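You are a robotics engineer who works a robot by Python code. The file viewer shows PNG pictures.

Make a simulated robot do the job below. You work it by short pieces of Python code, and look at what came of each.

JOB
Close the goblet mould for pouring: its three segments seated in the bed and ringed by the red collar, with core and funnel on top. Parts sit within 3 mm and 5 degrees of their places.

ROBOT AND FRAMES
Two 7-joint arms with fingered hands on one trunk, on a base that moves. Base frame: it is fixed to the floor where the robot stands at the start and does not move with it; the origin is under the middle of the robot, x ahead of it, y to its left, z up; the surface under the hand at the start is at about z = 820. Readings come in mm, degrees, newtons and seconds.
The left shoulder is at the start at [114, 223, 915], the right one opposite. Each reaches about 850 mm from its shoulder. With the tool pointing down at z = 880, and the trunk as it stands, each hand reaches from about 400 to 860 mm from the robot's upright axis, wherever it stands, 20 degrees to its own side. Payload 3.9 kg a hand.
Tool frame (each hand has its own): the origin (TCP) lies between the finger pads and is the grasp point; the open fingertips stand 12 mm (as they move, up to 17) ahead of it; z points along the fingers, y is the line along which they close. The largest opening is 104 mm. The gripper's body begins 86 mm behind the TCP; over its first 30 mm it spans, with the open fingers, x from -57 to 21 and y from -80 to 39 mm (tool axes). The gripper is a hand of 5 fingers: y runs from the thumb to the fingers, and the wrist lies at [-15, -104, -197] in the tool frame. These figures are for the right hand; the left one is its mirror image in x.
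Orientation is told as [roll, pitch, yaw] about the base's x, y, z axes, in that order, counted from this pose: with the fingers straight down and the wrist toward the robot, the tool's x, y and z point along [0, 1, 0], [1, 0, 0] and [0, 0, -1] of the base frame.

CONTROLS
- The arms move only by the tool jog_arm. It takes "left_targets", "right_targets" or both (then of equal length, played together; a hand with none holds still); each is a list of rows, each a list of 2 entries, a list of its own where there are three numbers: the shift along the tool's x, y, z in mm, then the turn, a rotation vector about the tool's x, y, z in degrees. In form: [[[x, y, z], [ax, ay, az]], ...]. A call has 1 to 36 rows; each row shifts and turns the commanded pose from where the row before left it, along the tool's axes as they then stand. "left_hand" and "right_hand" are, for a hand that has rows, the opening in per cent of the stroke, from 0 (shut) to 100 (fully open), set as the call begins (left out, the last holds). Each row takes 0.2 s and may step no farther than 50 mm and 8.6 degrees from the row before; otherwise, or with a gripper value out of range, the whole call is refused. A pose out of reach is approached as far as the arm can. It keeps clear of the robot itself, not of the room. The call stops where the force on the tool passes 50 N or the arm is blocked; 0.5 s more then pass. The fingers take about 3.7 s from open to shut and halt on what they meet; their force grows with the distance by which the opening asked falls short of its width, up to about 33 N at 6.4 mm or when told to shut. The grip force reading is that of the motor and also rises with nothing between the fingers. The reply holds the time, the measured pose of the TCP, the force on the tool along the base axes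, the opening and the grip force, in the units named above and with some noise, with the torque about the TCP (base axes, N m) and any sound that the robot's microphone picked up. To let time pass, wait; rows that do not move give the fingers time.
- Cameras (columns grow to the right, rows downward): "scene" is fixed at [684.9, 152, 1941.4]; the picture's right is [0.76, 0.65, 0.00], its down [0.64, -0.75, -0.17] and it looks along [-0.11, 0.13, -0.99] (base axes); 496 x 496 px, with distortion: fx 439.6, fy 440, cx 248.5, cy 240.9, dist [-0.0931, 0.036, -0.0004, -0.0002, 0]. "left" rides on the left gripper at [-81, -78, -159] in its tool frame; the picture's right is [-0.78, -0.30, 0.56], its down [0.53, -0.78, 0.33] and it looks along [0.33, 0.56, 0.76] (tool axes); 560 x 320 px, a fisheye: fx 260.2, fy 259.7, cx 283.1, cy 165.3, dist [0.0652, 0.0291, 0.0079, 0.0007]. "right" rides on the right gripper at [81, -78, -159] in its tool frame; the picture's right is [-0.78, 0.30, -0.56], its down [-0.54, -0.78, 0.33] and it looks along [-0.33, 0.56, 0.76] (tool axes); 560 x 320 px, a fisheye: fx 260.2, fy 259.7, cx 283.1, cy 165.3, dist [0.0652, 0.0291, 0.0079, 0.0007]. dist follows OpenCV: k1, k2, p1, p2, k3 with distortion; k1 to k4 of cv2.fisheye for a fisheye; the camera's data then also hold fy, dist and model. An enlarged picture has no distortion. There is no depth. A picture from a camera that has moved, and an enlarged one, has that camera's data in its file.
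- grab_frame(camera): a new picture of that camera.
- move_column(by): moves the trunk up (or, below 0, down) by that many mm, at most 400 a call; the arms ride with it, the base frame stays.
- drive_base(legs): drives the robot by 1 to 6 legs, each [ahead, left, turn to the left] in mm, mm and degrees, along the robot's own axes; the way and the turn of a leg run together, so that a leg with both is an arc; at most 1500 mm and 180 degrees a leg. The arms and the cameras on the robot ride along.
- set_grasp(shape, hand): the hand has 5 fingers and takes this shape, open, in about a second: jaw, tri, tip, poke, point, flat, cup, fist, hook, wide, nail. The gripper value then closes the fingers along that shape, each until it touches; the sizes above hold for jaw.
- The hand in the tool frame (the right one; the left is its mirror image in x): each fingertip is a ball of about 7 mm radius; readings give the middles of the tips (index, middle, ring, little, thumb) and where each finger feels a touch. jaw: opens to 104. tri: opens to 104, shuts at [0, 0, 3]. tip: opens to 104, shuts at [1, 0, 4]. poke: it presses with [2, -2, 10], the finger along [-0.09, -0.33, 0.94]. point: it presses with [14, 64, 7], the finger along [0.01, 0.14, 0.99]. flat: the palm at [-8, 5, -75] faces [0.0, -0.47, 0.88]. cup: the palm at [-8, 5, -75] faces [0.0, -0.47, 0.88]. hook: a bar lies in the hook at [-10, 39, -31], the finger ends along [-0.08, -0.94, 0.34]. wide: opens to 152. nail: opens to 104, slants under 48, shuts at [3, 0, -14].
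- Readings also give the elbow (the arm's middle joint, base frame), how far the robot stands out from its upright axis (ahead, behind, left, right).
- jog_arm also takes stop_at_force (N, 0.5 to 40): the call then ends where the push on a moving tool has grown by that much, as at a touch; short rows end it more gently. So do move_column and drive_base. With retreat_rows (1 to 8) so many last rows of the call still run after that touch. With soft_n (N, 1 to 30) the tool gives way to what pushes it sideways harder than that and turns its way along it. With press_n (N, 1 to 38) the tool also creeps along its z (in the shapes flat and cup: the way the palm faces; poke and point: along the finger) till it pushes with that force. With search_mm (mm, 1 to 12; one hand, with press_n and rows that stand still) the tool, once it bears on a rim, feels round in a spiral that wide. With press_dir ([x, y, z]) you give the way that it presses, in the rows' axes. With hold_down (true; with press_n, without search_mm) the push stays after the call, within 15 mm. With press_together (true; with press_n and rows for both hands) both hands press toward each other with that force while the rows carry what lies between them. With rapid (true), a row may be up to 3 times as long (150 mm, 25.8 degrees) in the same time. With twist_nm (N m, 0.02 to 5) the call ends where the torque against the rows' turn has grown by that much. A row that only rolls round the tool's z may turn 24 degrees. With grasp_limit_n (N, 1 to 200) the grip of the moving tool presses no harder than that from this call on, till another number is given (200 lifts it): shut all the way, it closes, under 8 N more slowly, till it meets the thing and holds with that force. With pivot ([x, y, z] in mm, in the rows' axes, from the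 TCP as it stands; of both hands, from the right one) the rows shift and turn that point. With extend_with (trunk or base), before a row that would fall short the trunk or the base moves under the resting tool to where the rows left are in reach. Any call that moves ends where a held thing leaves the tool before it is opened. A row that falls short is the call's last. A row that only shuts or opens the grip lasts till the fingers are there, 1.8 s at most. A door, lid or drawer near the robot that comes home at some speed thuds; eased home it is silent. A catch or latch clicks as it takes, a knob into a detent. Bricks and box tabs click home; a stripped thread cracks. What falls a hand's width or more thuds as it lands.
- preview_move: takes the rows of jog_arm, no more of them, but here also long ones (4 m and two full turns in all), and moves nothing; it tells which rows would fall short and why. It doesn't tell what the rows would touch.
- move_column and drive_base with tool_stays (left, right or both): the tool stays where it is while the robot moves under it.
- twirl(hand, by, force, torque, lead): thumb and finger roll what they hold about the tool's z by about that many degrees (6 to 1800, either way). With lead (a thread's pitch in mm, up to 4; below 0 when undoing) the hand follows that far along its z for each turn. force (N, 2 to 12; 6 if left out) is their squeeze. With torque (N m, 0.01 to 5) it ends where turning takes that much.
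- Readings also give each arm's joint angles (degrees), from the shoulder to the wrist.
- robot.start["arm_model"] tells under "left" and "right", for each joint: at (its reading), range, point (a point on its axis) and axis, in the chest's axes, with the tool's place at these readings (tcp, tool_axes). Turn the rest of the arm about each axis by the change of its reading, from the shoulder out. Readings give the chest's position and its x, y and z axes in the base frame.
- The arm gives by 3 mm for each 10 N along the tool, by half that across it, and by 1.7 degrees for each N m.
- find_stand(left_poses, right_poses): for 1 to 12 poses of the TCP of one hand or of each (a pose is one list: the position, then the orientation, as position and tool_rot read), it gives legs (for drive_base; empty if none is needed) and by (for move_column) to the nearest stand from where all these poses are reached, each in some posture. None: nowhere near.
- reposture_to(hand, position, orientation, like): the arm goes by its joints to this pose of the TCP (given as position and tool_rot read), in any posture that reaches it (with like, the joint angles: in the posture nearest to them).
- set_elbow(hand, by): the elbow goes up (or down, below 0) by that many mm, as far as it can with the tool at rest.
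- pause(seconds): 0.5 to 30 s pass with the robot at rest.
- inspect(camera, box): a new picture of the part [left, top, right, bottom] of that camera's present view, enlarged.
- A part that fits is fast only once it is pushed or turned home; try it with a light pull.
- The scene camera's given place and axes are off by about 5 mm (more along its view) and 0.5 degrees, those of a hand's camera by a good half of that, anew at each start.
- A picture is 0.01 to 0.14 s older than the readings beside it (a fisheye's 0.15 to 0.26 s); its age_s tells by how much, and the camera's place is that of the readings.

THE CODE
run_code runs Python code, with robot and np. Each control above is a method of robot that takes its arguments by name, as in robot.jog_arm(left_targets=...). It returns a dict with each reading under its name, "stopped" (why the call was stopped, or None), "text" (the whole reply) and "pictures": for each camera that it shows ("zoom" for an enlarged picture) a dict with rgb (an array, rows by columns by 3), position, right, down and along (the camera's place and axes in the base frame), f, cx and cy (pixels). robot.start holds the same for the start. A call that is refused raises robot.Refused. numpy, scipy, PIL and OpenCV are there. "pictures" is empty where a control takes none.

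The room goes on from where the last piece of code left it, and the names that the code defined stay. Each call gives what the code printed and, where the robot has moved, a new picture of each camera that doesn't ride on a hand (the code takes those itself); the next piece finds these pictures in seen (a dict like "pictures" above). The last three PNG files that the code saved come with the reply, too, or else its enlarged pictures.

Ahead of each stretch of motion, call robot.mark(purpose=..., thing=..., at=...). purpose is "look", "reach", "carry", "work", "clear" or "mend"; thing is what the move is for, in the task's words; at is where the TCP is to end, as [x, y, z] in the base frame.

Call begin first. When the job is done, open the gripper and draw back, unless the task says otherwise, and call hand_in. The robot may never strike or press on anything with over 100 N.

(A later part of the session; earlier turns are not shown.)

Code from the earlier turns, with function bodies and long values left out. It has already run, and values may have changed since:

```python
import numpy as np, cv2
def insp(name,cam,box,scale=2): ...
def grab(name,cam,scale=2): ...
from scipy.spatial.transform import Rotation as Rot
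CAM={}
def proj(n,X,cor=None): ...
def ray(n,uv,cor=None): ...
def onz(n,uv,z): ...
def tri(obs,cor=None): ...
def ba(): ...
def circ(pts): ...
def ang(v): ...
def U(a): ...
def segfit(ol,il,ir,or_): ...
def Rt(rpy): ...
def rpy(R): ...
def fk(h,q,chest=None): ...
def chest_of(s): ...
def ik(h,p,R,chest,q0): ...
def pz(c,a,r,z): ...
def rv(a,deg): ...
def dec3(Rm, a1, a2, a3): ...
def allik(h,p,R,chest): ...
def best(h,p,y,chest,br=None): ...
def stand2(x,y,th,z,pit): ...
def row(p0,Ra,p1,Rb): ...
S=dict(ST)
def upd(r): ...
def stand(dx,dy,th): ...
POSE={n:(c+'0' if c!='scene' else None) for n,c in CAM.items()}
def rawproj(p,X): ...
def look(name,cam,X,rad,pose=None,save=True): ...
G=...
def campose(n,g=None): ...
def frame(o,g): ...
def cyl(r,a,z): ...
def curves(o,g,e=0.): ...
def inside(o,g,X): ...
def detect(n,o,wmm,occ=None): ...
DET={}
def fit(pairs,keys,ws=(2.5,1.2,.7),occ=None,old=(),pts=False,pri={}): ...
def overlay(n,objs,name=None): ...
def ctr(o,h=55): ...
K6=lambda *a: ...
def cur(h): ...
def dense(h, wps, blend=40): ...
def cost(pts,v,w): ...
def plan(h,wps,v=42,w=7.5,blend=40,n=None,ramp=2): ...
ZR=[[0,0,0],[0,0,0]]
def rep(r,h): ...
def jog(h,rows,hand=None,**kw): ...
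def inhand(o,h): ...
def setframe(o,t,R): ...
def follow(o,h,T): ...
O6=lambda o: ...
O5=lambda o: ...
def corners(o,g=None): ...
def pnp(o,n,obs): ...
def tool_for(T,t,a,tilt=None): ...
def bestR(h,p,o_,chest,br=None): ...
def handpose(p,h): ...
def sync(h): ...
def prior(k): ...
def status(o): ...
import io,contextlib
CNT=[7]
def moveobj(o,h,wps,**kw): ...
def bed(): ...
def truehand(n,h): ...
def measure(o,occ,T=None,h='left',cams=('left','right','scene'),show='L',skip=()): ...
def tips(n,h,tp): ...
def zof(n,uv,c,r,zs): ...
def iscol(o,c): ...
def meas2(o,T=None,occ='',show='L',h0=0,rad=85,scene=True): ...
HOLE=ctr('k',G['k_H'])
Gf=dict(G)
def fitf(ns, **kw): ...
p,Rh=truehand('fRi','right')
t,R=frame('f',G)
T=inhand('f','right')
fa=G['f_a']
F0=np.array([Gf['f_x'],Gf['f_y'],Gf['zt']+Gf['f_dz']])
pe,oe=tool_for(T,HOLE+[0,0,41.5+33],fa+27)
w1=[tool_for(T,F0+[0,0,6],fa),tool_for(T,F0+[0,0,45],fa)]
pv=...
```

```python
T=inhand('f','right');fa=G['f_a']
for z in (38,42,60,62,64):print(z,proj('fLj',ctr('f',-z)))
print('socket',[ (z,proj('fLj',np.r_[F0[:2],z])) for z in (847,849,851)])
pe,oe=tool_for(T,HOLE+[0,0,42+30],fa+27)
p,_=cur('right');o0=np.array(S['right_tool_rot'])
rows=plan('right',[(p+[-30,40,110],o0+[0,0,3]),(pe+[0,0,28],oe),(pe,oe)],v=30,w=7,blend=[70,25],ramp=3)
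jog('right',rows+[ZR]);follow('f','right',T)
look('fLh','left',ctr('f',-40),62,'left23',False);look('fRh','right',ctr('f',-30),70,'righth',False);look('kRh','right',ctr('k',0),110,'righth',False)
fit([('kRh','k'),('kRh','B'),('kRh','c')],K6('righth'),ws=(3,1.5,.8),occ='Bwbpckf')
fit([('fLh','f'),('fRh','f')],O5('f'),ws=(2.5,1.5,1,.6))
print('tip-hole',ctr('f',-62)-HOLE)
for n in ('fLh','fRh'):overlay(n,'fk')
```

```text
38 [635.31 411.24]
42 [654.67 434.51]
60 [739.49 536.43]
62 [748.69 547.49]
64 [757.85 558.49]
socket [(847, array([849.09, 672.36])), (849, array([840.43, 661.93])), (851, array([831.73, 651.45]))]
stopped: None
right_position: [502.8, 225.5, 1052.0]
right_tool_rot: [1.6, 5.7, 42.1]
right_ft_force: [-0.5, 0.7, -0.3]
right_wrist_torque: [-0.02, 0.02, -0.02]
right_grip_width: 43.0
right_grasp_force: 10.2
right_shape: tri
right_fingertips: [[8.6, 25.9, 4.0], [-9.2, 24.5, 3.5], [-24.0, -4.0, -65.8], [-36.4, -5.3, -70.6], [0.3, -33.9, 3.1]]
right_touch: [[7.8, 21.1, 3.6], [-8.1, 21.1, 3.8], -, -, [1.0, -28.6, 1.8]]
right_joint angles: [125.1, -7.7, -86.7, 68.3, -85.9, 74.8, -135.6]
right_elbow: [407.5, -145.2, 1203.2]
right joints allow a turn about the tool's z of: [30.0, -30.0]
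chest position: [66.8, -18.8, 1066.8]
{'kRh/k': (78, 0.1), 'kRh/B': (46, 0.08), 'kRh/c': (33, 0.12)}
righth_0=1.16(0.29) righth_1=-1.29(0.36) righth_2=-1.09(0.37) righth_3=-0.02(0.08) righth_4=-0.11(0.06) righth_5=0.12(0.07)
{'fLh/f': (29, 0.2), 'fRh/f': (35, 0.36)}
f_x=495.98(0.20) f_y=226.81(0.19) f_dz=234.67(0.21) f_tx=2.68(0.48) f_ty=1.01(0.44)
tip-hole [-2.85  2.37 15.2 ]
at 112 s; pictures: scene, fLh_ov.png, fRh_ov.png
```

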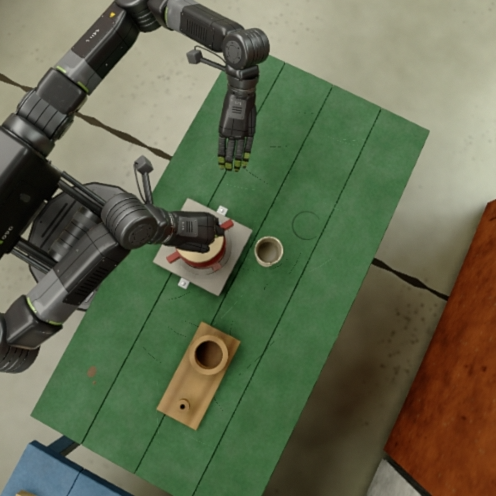

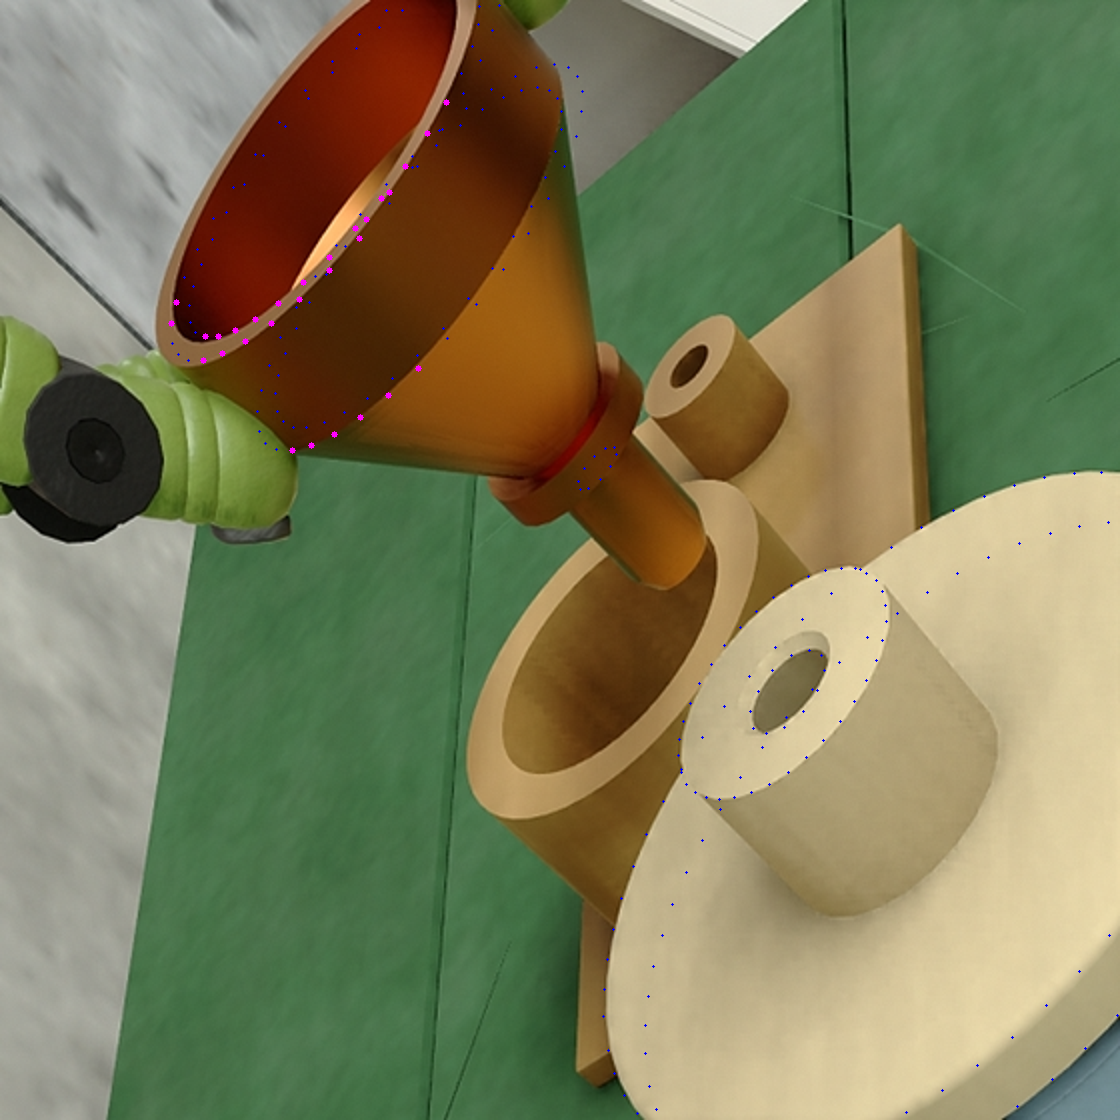

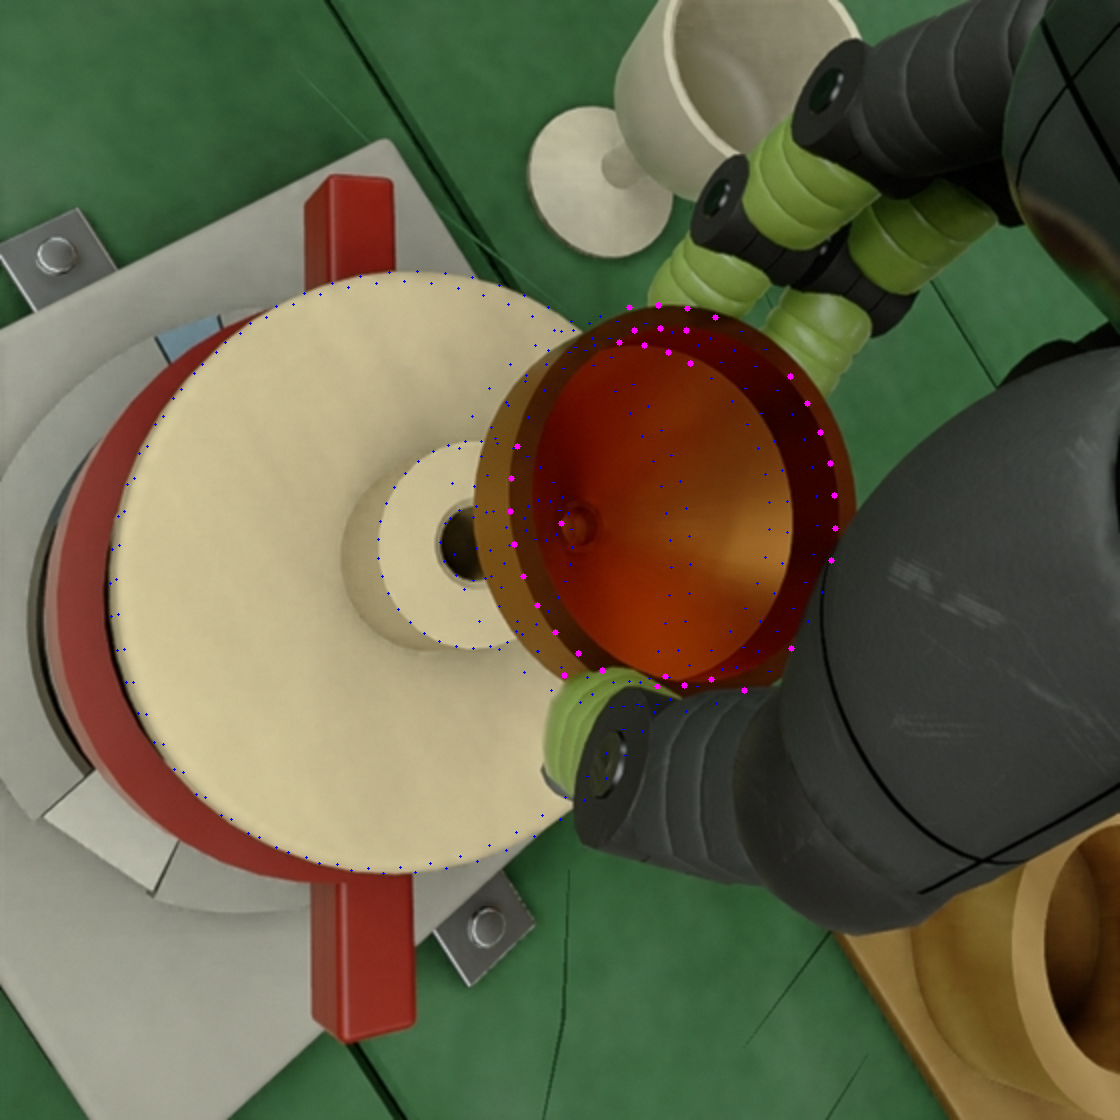

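```python
G.update(f_x=715.76,f_y=-100.30,f_dz=109.78,f_tx=.23,f_ty=.28,f_a=fa)
def incam(n): t,R=campose(n);a,B=frame('f',G);return R.T@(a-t),R.T@B
def fromcam(n,TC): t,R=campose(n);setframe('f',t+R@TC[0],R@TC[1])
TC=incam('fRj');fromcam('fRh',TC)
_isc3=iscol
def iscol(o,c):
    if o=='f': return c[...,0]>1.2*c[...,1]
    return _isc3(o,c)
fit([('fLh','f'),('fRh','f')],O5('f'),ws=(1.5,1,.6))
fit([('fLh','f'),('fRh','f')],O5('f')+K6('righth'),ws=(1,.6),old=[('kRh','k'),('kRh','B'),('kRh','c')])
print('tip-hole',ctr('f',-57)-HOLE,proj('fLh',ctr('f',-57)))
for n in ('fLh','fRh'):overlay(n,'fk')
```

```text
{'fLh/f': (78, 0.06), 'fRh/f': (91, 0.09)}
f_x=498.57(0.09) f_y=226.16(0.08) f_dz=235.61(0.07) f_tx=-0.34(0.19) f_ty=0.75(0.17)
{'fLh/f': (78, 0.05), 'fRh/f': (91, 0.05), 'kRh/k': (78, 0.14), 'kRh/B': (46, 0.1), 'kRh/c': (33, 0.08)}
f_x=498.53(0.15) f_y=226.08(0.15) f_dz=235.61(0.08) f_tx=-0.36(0.19) f_ty=0.71(0.17) righth_0=1.00(0.27) righth_1=-1.08(0.31) righth_2=-1.53(0.27) righth_3=0.03(0.07) righth_4=-0.05(0.06) righth_5=0.14(0.07)
tip-hole [ 0.08 -1.61 21.07] [672.51 553.36]
at 112 s; pictures: fLh_ov.png, fRh_ov.png
```

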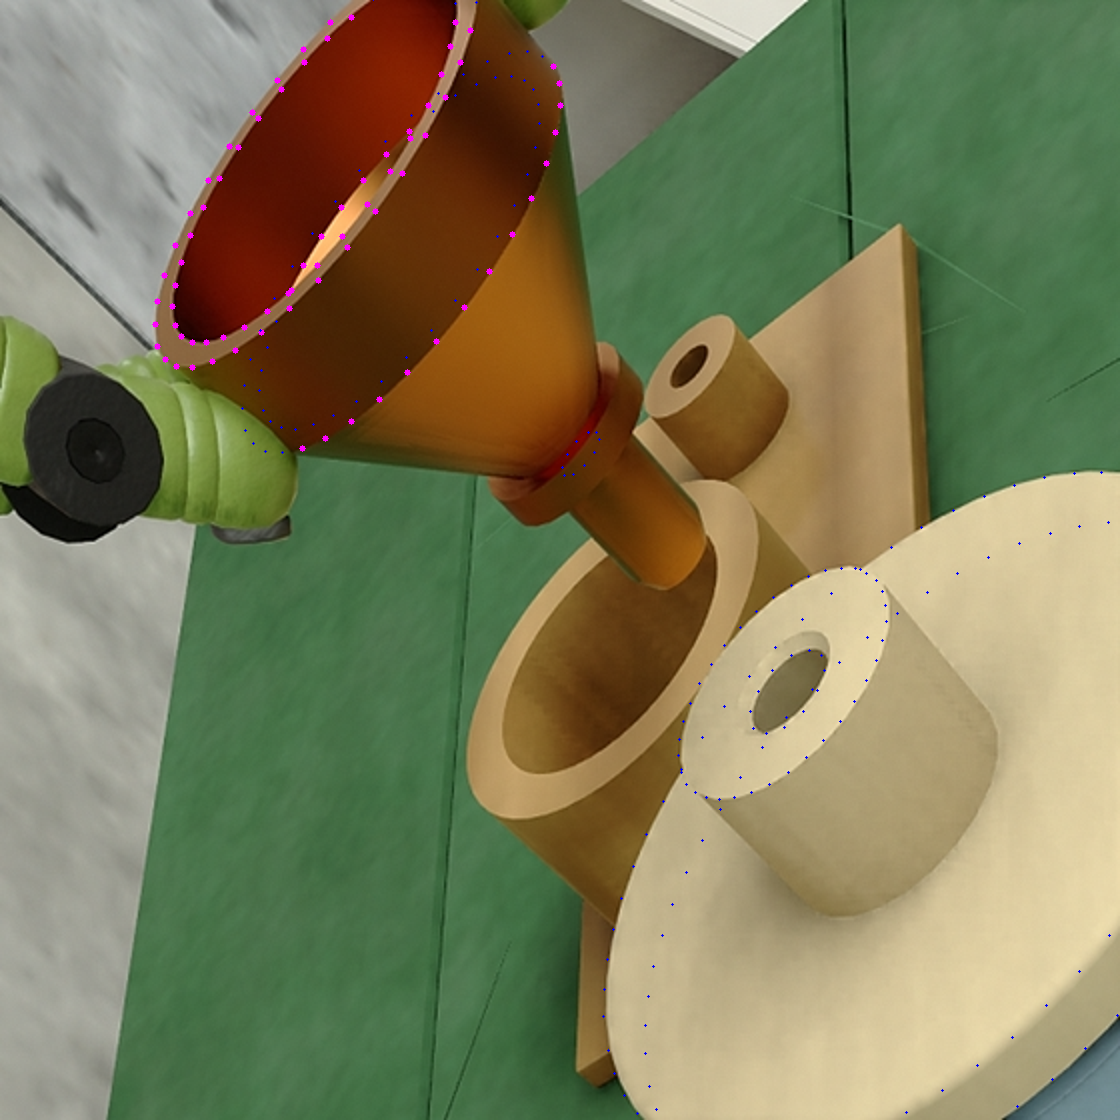

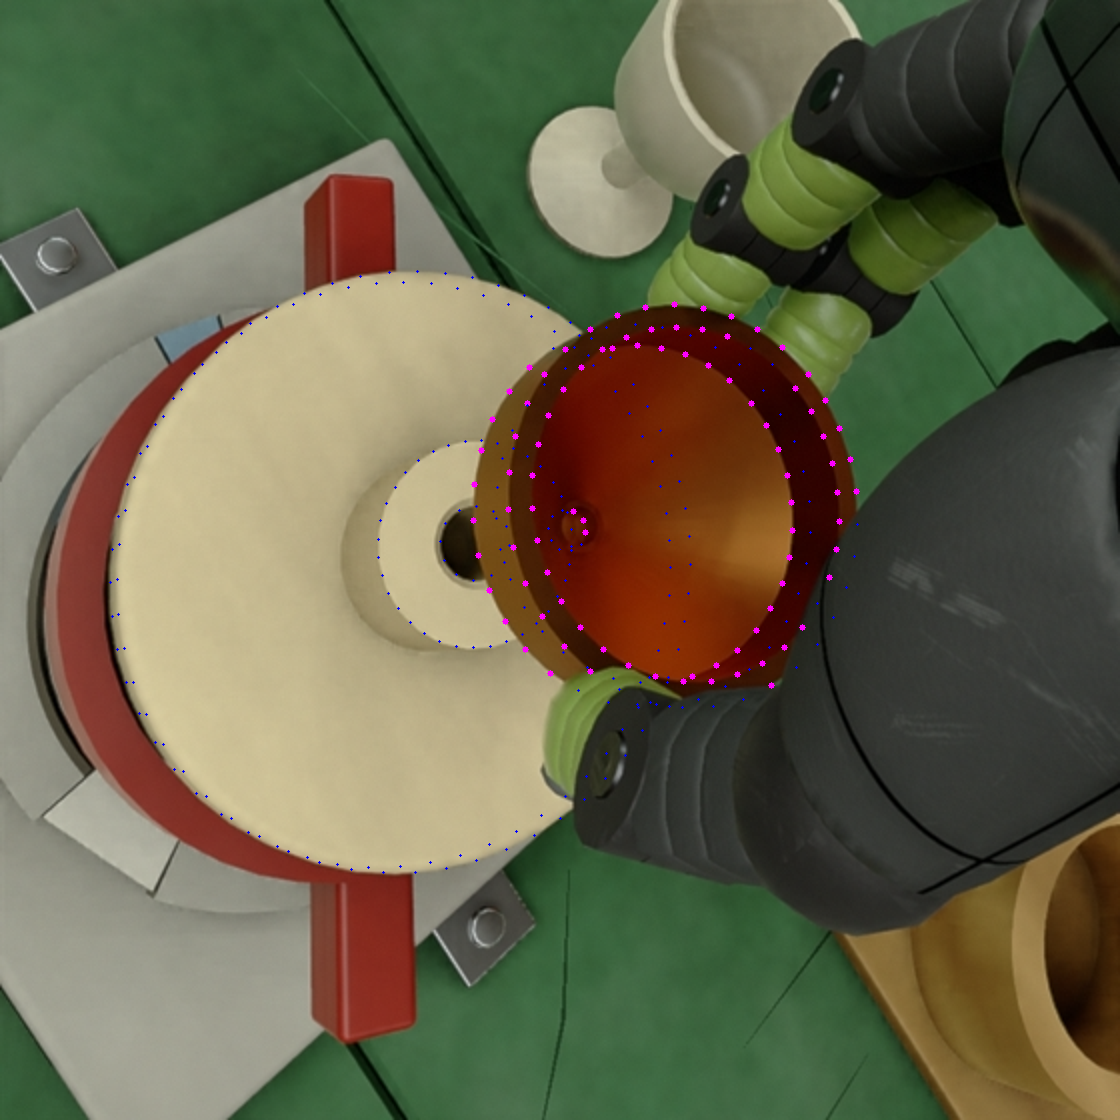

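```python
TC=incam('fRh')
def measf(show=True):
    global TC
    CNT[0]+=1;c=CNT[0];nl,nr,nk=f'fL{c}',f'fR{c}',f'kR{c}';ps=f'right{c}'
    look(nl,'left',HOLE+[0,0,20],62,'left23',False);look(nr,'right',HOLE+[0,0,30],70,ps,False);look(nk,'right',ctr('k',0),110,ps,False)
    hb=[(nk,q) for q in 'kBc']
    with contextlib.redirect_stdout(io.StringIO()):
        fit(hb,K6(ps),ws=(3,1.5,.8),occ='Bwbpck');fromcam(nr,TC);fit([(nl,'f'),(nr,'f')],O5('f'),ws=(1.5,1,.6))
    fit([(nl,'f'),(nr,'f')],O5('f')+K6(ps),ws=(1,.6),old=hb);TC=incam(nr)
    print('tip-hole',ctr('f',-57)-HOLE,'top',ctr('f',0)-HOLE);overlay(nl,'fk')
T=inhand('f','right');fa=G['f_a']
jog('right',plan('right',[tool_for(T,HOLE+[0,0,68],fa),tool_for(T,HOLE+[0,0,60],fa)],v=6,w=1,ramp=1,blend=3)+[ZR]);measf()
```

```text
stopped: None
right_position: [501.1, 225.8, 1033.5]
right_tool_rot: [1.0, 4.8, 42.1]
right_ft_force: [0.4, 0.6, -0.9]
right_wrist_torque: [-0.03, 0.02, -0.04]
right_grip_width: 43.0
right_grasp_force: 10.3
right_shape: tri
right_fingertips: [[8.6, 25.9, 4.0], [-9.2, 24.5, 3.5], [-24.0, -4.0, -65.8], [-36.4, -5.3, -70.6], [0.3, -33.9, 3.1]]
right_touch: [[8.2, 22.0, 3.9], [-8.2, 20.7, 4.3], -, -, [1.1, -28.9, 1.5]]
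right_joint angles: [124.0, -7.1, -88.2, 71.5, -88.1, 72.8, -133.0]
right_elbow: [410.7, -151.6, 1198.0]
right joints allow a turn about the tool's z of: [30.0, -30.0]
chest position: [66.8, -18.6, 1066.8]
{'fL27/f': (93, 0.03), 'fR27/f': (92, 0.04), 'kR27/k': (72, 0.15), 'kR27/B': (47, 0.1), 'kR27/c': (35, 0.06)}
f_x=497.59(0.13) f_y=226.75(0.14) f_dz=215.26(0.08) f_tx=-0.24(0.16) f_ty=-0.32(0.17) right27_0=1.30(0.26) right27_1=-0.77(0.31) right27_2=-0.07(0.26) right27_3=0.06(0.07) right27_4=-0.04(0.06) right27_5=0.21(0.08)
tip-hole [ 0.16 -0.83  0.71] top [-0.16 -0.59 57.71]
at 114 s; pictures: scene, fL27_ov.png
```

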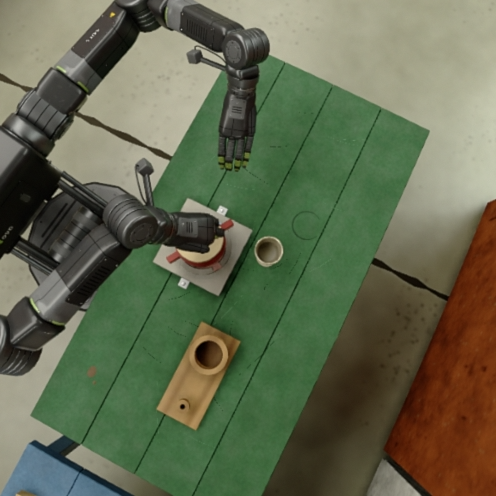

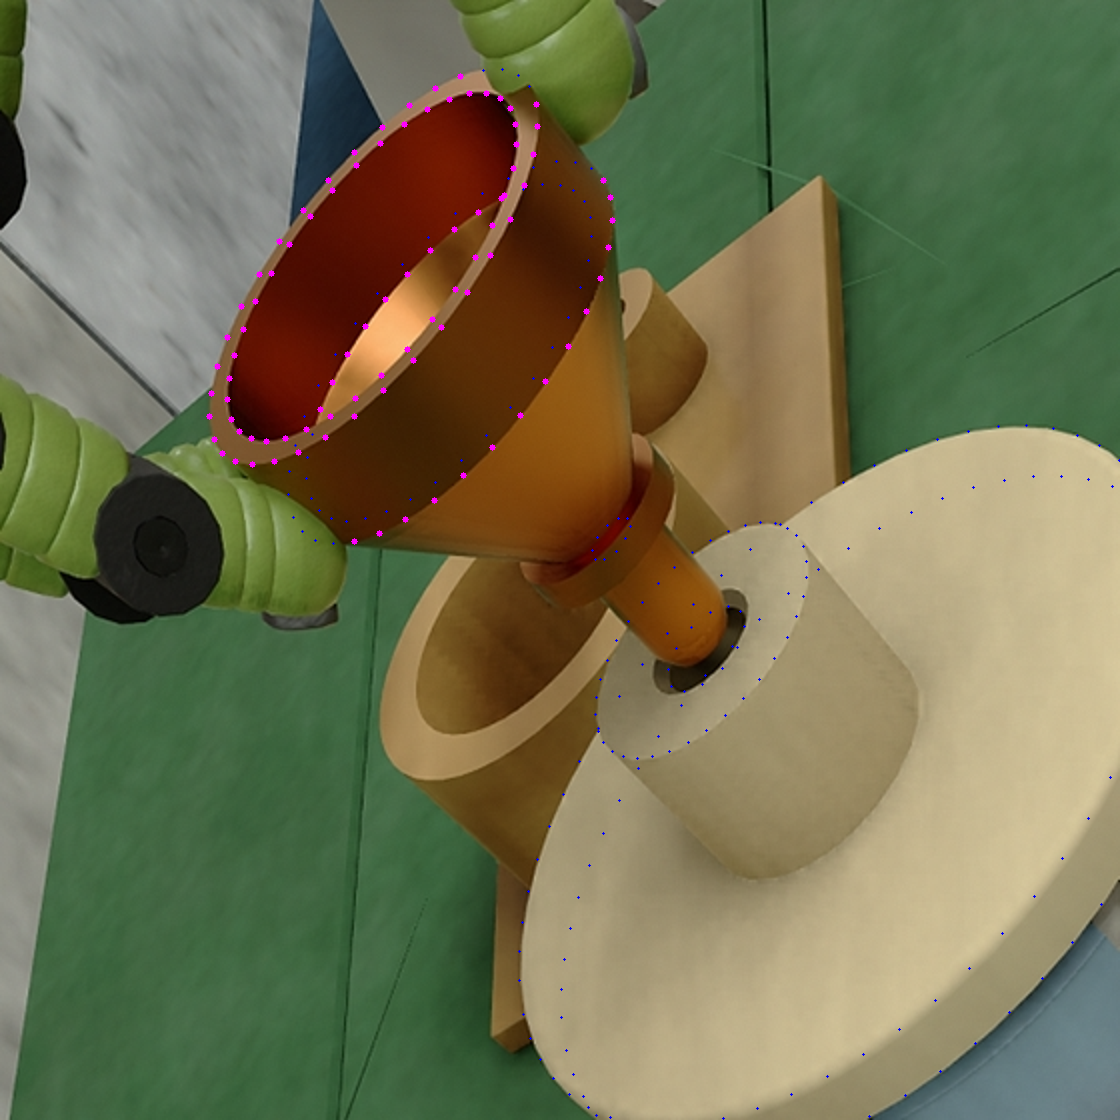

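```python
_,Rh=cur('right')
st=[[0,.5,-2]]+[[0,0,-3]]*4+[[0,0,-1.6]]*2
jog('right',[[list(map(float,Rh.T@np.array(d))),[0,0,0]] for d in st]+[ZR]*2,stop_at_force=4);measf()
```

```text
stopped: None
right_position: [501.0, 228.0, 1015.9]
right_tool_rot: [1.0, 4.8, 42.1]
right_ft_force: [-0.3, -0.8, 2.2]
right_mean force: [-0.45, -0.82, 0.71]
right_wrist_torque: [-0.01, 0.02, -0.02]
right_grip_width: 43.0
right_grasp_force: 10.1
right_shape: tri
right_fingertips: [[8.6, 25.9, 4.0], [-9.2, 24.5, 3.5], [-24.0, -4.0, -65.8], [-36.4, -5.3, -70.6], [0.3, -33.9, 3.1]]
right_touch: [[7.3, 20.3, 3.4], [-7.6, 20.1, 3.7], -, -, [1.5, -29.3, 1.6]]
right_joint angles: [122.6, -7.0, -89.4, 72.7, -89.4, 71.4, -131.8]
right_elbow: [415.0, -146.7, 1189.5]
right joints allow a turn about the tool's z of: [30.0, -30.0]
chest position: [66.6, -18.9, 1066.8]
{'fL28/f': (94, 0.03), 'fR28/f': (94, 0.04), 'kR28/k': (60, 0.17), 'kR28/B': (47, 0.1), 'kR28/c': (35, 0.08)}
f_x=498.52(0.14) f_y=227.73(0.15) f_dz=197.13(0.10) f_tx=-0.21(0.17) f_ty=-0.10(0.17) right28_0=1.37(0.28) right28_1=-0.32(0.32) right28_2=-0.29(0.25) right28_3=0.01(0.08) right28_4=-0.08(0.06) right28_5=0.19(0.08)
tip-hole [  0.87   0.18 -17.42] top [ 0.78  0.39 39.58]
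at 116 s; pictures: scene, fL28_ov.png
```

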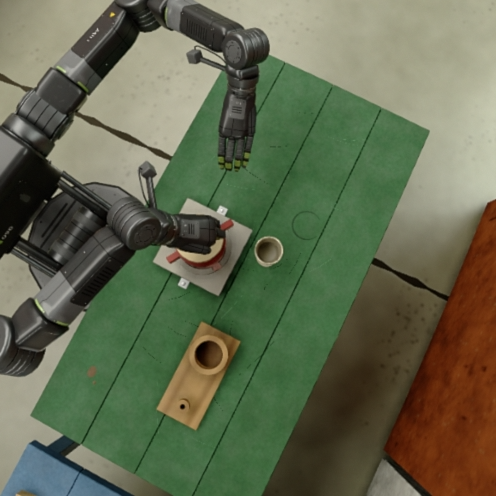

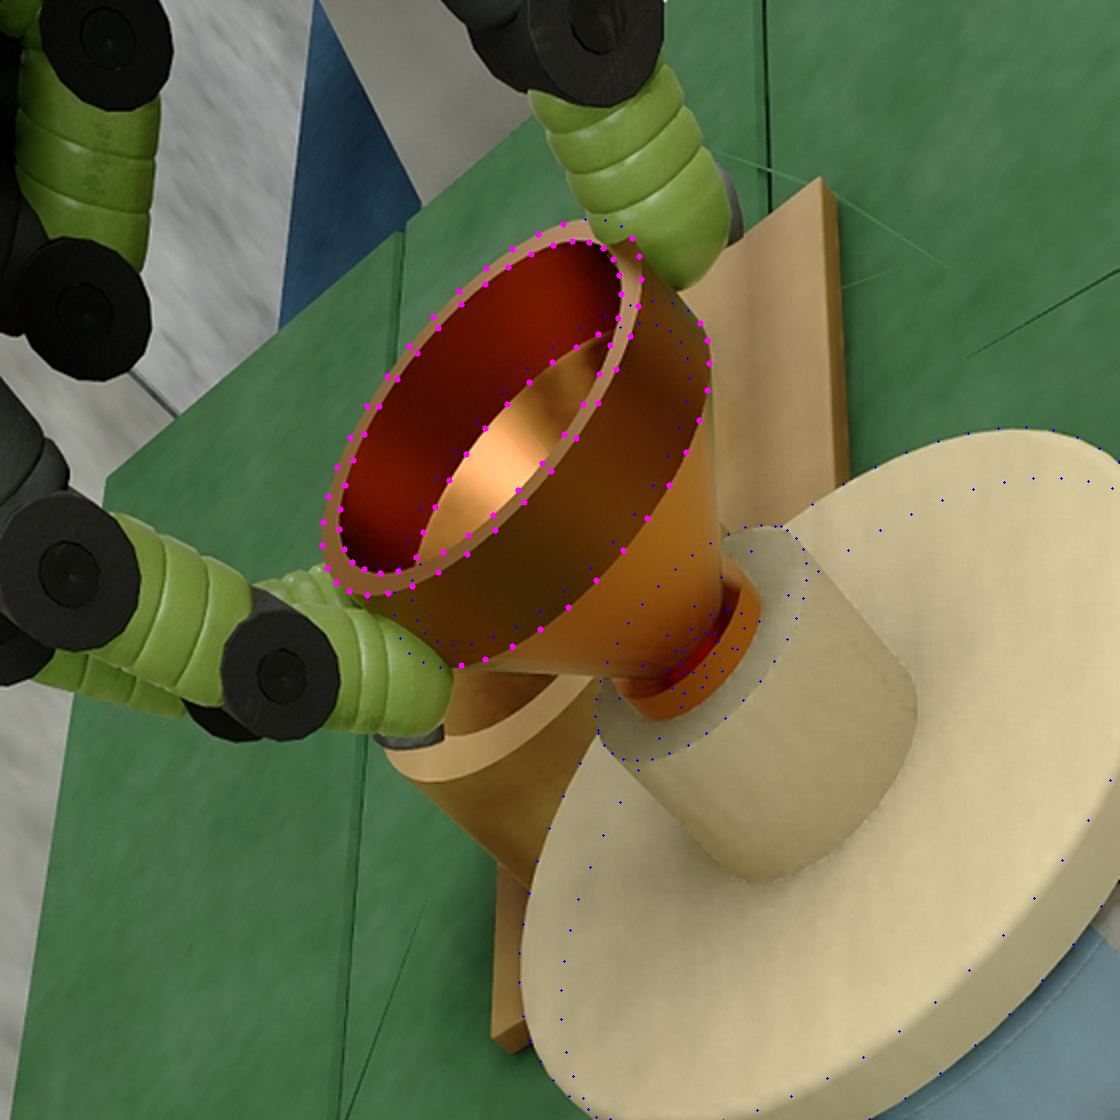

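```python
_,Rh=cur('right')
jog('right',[[list(map(float,Rh.T@np.array([-1.1,-.6,.2]))),[0,0,0]]])
robot.mark(purpose='clear',thing='funnel',at=[510,10,1090])
jog('right',[ZR],hand=80)
assert S['right_grip_width']>72 and 'right_touch' not in S['text']
p,_=cur('right');o0=np.array(S['right_tool_rot'])
rows=plan('right',[(p+[0,0,70],o0),([510,10,1090],[0,0,25])],v=32,blend=35,ramp=3)
pv=robot.preview_move(right_targets=rows)['text'];print(pv)
if pv.startswith('every'): jog('right',rows+[ZR])
look('endL','left',bed()+[0,0,90],125,'left23');look('endS','scene',bed()+[0,0,90],105);look('endR','right',bed()+[0,0,80],125,'rightz')
```

```text
stopped: None
right_position: [500.7, 228.6, 1017.2]
right_tool_rot: [1.0, 4.8, 42.1]
right_ft_force: [0.7, -0.8, -0.4]
right_wrist_torque: [0.02, 0.02, 0.02]
right_grip_width: 43.0
right_grasp_force: 10.3
right_shape: tri
right_fingertips: [[8.6, 25.9, 4.0], [-9.2, 24.5, 3.5], [-24.0, -4.0, -65.8], [-36.4, -5.3, -70.6], [0.3, -33.9, 3.1]]
right_touch: [[8.5, 21.6, 4.6], [-7.9, 20.2, 3.8], -, -, [1.2, -29.2, 2.0]]
right_joint angles: [122.7, -6.9, -89.4, 73.2, -89.5, 71.4, -131.5]
right_elbow: [413.8, -148.3, 1189.0]
right joints allow a turn about the tool's z of: [30.0, -30.0]
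chest position: [66.8, -18.7, 1066.8]
stopped: None
right_position: [500.6, 228.3, 1017.0]
right_tool_rot: [1.0, 4.8, 42.1]
right_ft_force: [-0.6, -0.1, -0.2]
right_mean force: [0.29, 0.19, 0.29]
right_wrist_torque: [0.01, 0.01, -0.05]
right_grip_width: 83.7
right_grasp_force: 0.0
right_shape: tri
right_fingertips: [[9.0, 49.0, 4.6], [-9.3, 48.1, 4.2], [-25.4, -6.9, -56.1], [-36.1, -7.5, -63.2], [-0.2, -50.2, 2.9]]
right_joint angles: [122.6, -6.8, -89.4, 73.2, -89.5, 71.4, -131.5]
right_elbow: [413.8, -148.3, 1189.0]
right joints allow a turn about the tool's z of: [30.0, -30.0]
chest position: [66.8, -18.7, 1066.8]
every row is in reach
right fingertips at the last pose, as now bent (base frame): [[552.0, 37.0, 1085.0], [560.0, 21.0, 1085.0], [516.0, -18.0, 1145.0], [520.0, -29.0, 1152.0], [466.0, -13.0, 1086.0]]
stopped: None
right_position: [512.5, 8.7, 1088.6]
right_tool_rot: [0.0, 0.2, 25.4]
right_ft_force: [-0.2, 0.3, 0.3]
right_wrist_torque: [0.0, 0.02, 0.0]
right_grip_width: 83.7
right_grasp_force: 0.1
right_shape: tri
right_fingertips: [[9.0, 49.0, 4.6], [-9.3, 48.1, 4.2], [-24.3, -7.2, -55.0], [-35.8, -9.2, -61.9], [-0.2, -50.2, 2.9]]
right_joint angles: [132.0, 27.9, -86.6, 104.6, -88.5, 81.5, -119.0]
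right_elbow: [388.8, -348.0, 1224.1]
right joints allow a turn about the tool's z of: [120.0, -40.0]
chest position: [66.3, -19.1, 1065.0]
at 120 s; pictures: scene, endL.png, endS.png, endR.png
```

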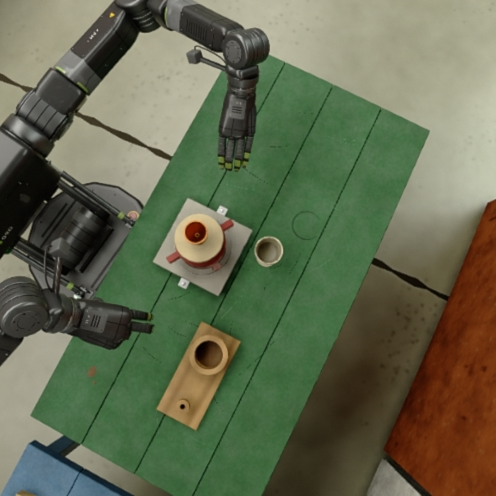

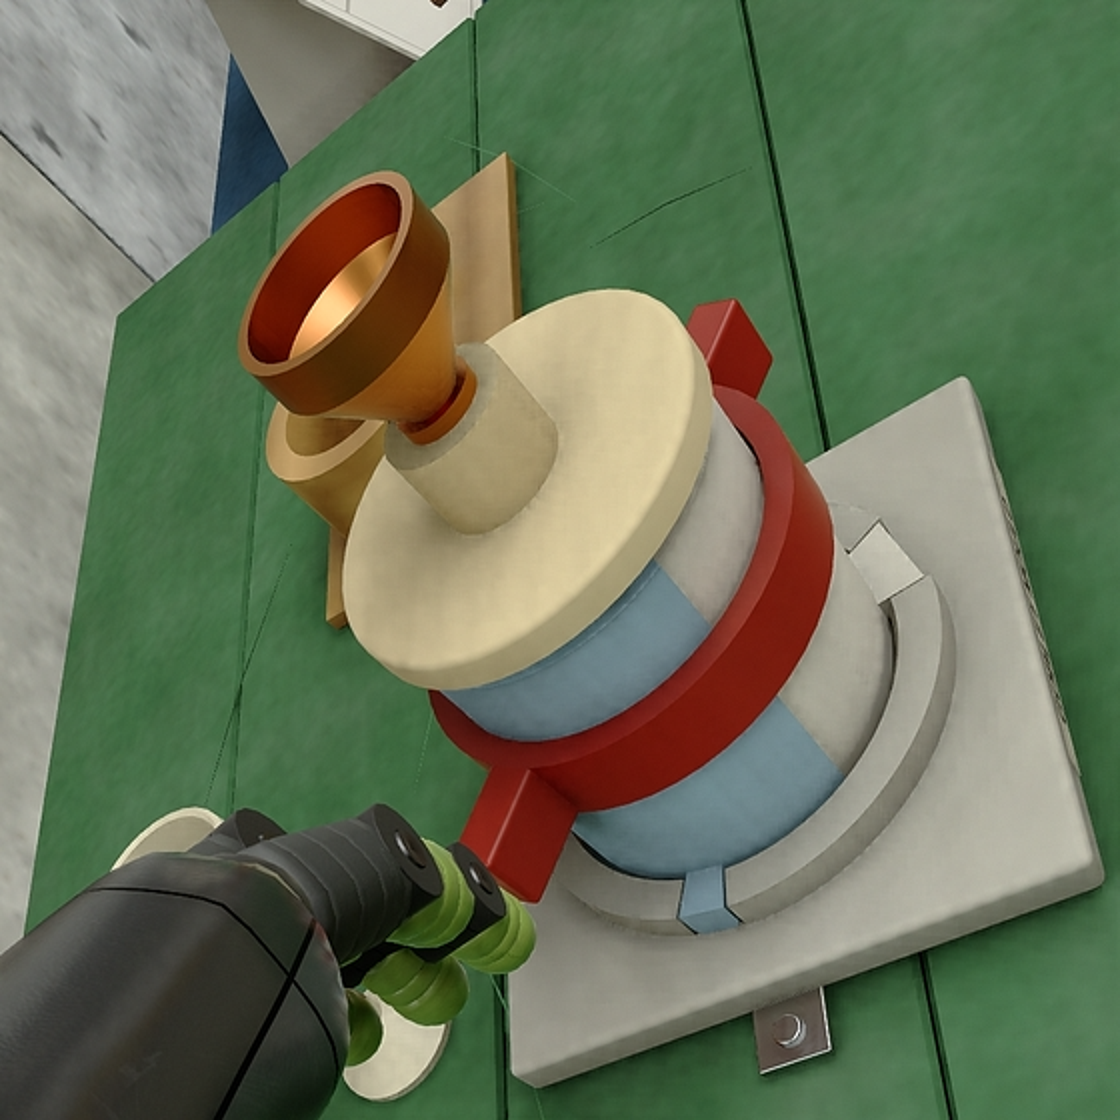

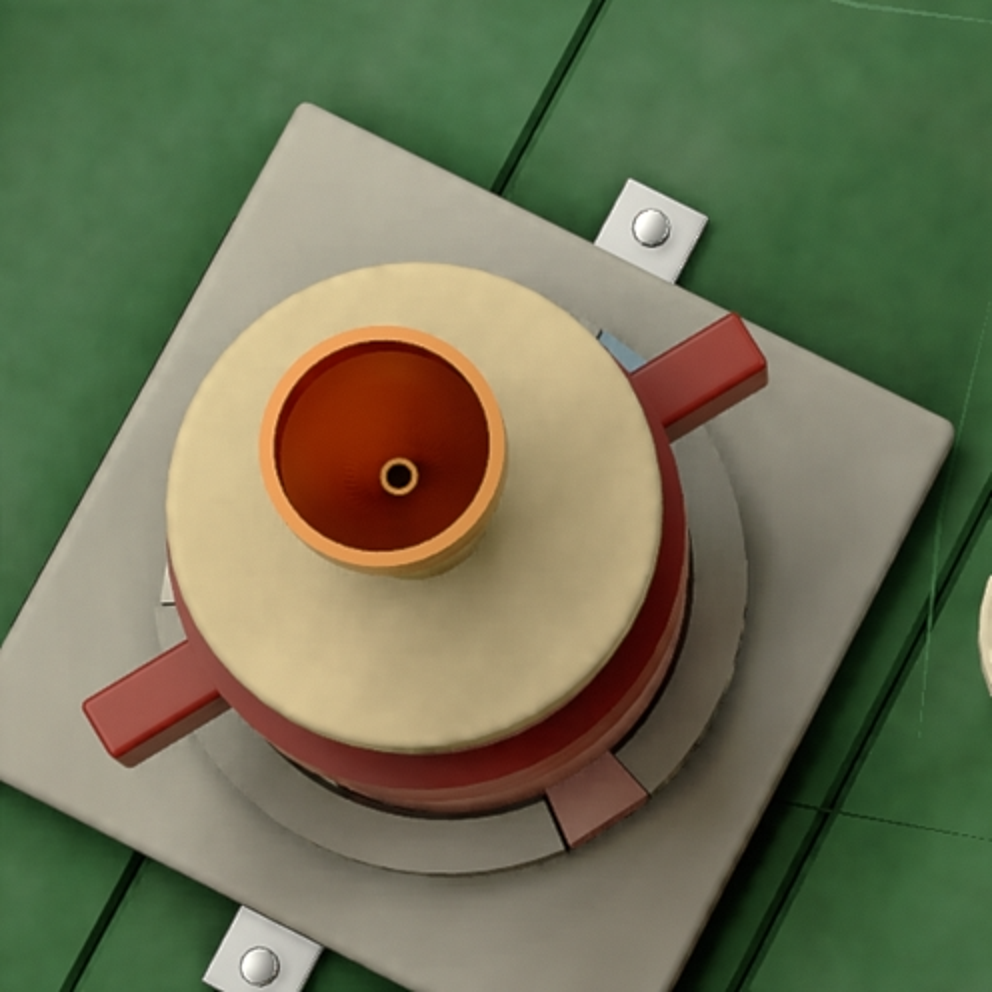

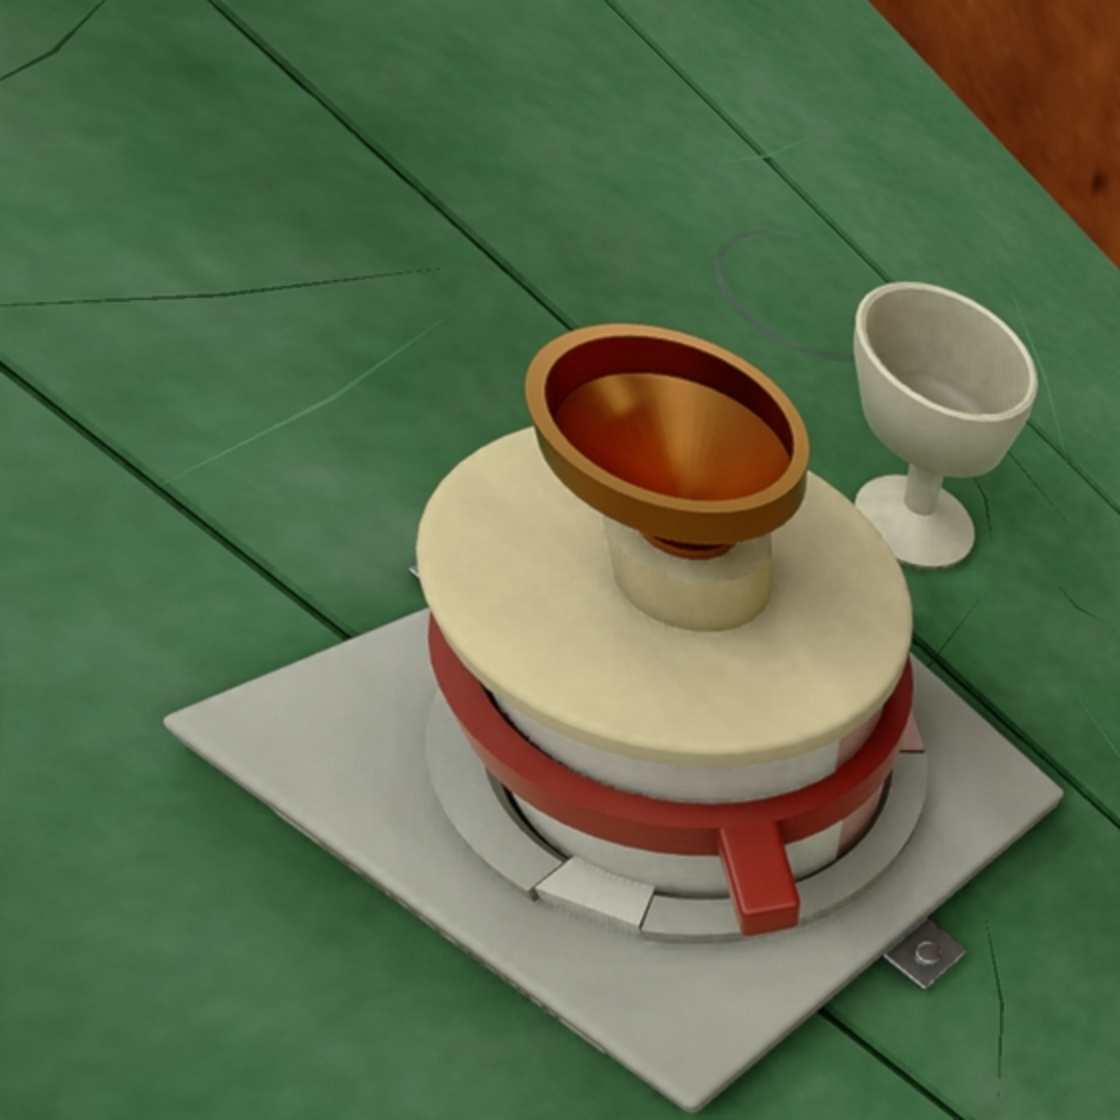

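```python
E=['endL','endS','endR']
with contextlib.redirect_stdout(io.StringIO()):
    fit([('endR',q) for q in 'Bck'],K6('rightz'),ws=(3,1.5,.8),occ='Bwbpckf')
fit([(n,q) for n in E for q in 'Bckf'],K6('rightz','left23')+O5('c')+O5('k')+O5('f'),ws=(1.5,1,.7),occ='Bwbpckf')
for q in 'ckf':status(q)
for q in 'wbp':
    e=[]
    for n in E:
        d=detect(n,q,1.,'Bwbpckf')
        if len(d): e+=list(np.abs(((proj(n,curves(q,G)[d[:,0].astype(int)])-d[:,1:3])*d[:,3:5]).sum(1)*d[:,5]))
    status(q);print('  edges still match:',len(e),np.median(e))
```

```text
{'endL/B': (59, 0.11), 'endL/c': (64, 0.04), 'endL/k': (101, 0.08), 'endL/f': (99, 0.02), 'endS/B': (49, 0.07), 'endS/c': (40, 0.07), 'endS/k': (78, 0.14), 'endS/f': (113, 0.08), 'endR/B': (48, 0.12), 'endR/c': (45, 0.08), 'endR/k': (79, 0.1), 'endR/f': (104, 0.06)}
rightz_0=0.15(0.38) rightz_1=-0.88(0.41) rightz_2=0.88(0.33) rightz_3=0.13(0.07) rightz_4=-0.03(0.05) rightz_5=0.00(0.08) left23_0=-0.72(0.56) left23_1=0.88(0.53) left23_2=0.16(0.42) left23_3=0.02(0.08) left23_4=0.07(0.07) left23_5=-0.05(0.07) c_x=496.84(0.12) c_y=226.99(0.15) c_dz=68.66(0.20) c_tx=0.05(0.21) c_ty=0.07(0.21) k_x=497.73(0.07) k_y=227.40(0.06) k_dz=123.27(0.18) k_tx=-0.00(0.13) k_ty=-0.16(0.13) f_x=497.11(0.07) f_y=227.71(0.06) f_dz=197.29(0.21) f_tx=0.13(0.15) f_ty=-0.01(0.15)
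c radial 0.21 tang 0.35 up 52.56 yaw -46.01 | lean radial 0.07 tang -0.05
k radial 1.10 tang 0.75 up 107.17 yaw 21.41 | lean radial -0.16 tang 0.00
f radial 0.48 tang 1.06 up 181.19 yaw 26.97 | lean radial -0.01 tang -0.13
w radial -0.91 tang 1.43 up -0.03 yaw -1.12 | lean radial -0.01 tang -0.01
  edges still match: 49 0.12913521412919818
b radial 0.61 tang -0.21 up 0.03 yaw 0.15 | lean radial -0.02 tang -0.06
  edges still match: 37 0.1194438669508184
p radial 0.50 tang 0.53 up 0.11 yaw -0.05 | lean radial 0.08 tang 0.01
  edges still match: 28 0.09185510079633019
at 120 s; pictures: none, as the robot has not moved
```

Request:
hand_in()

```text
Handed in.
```

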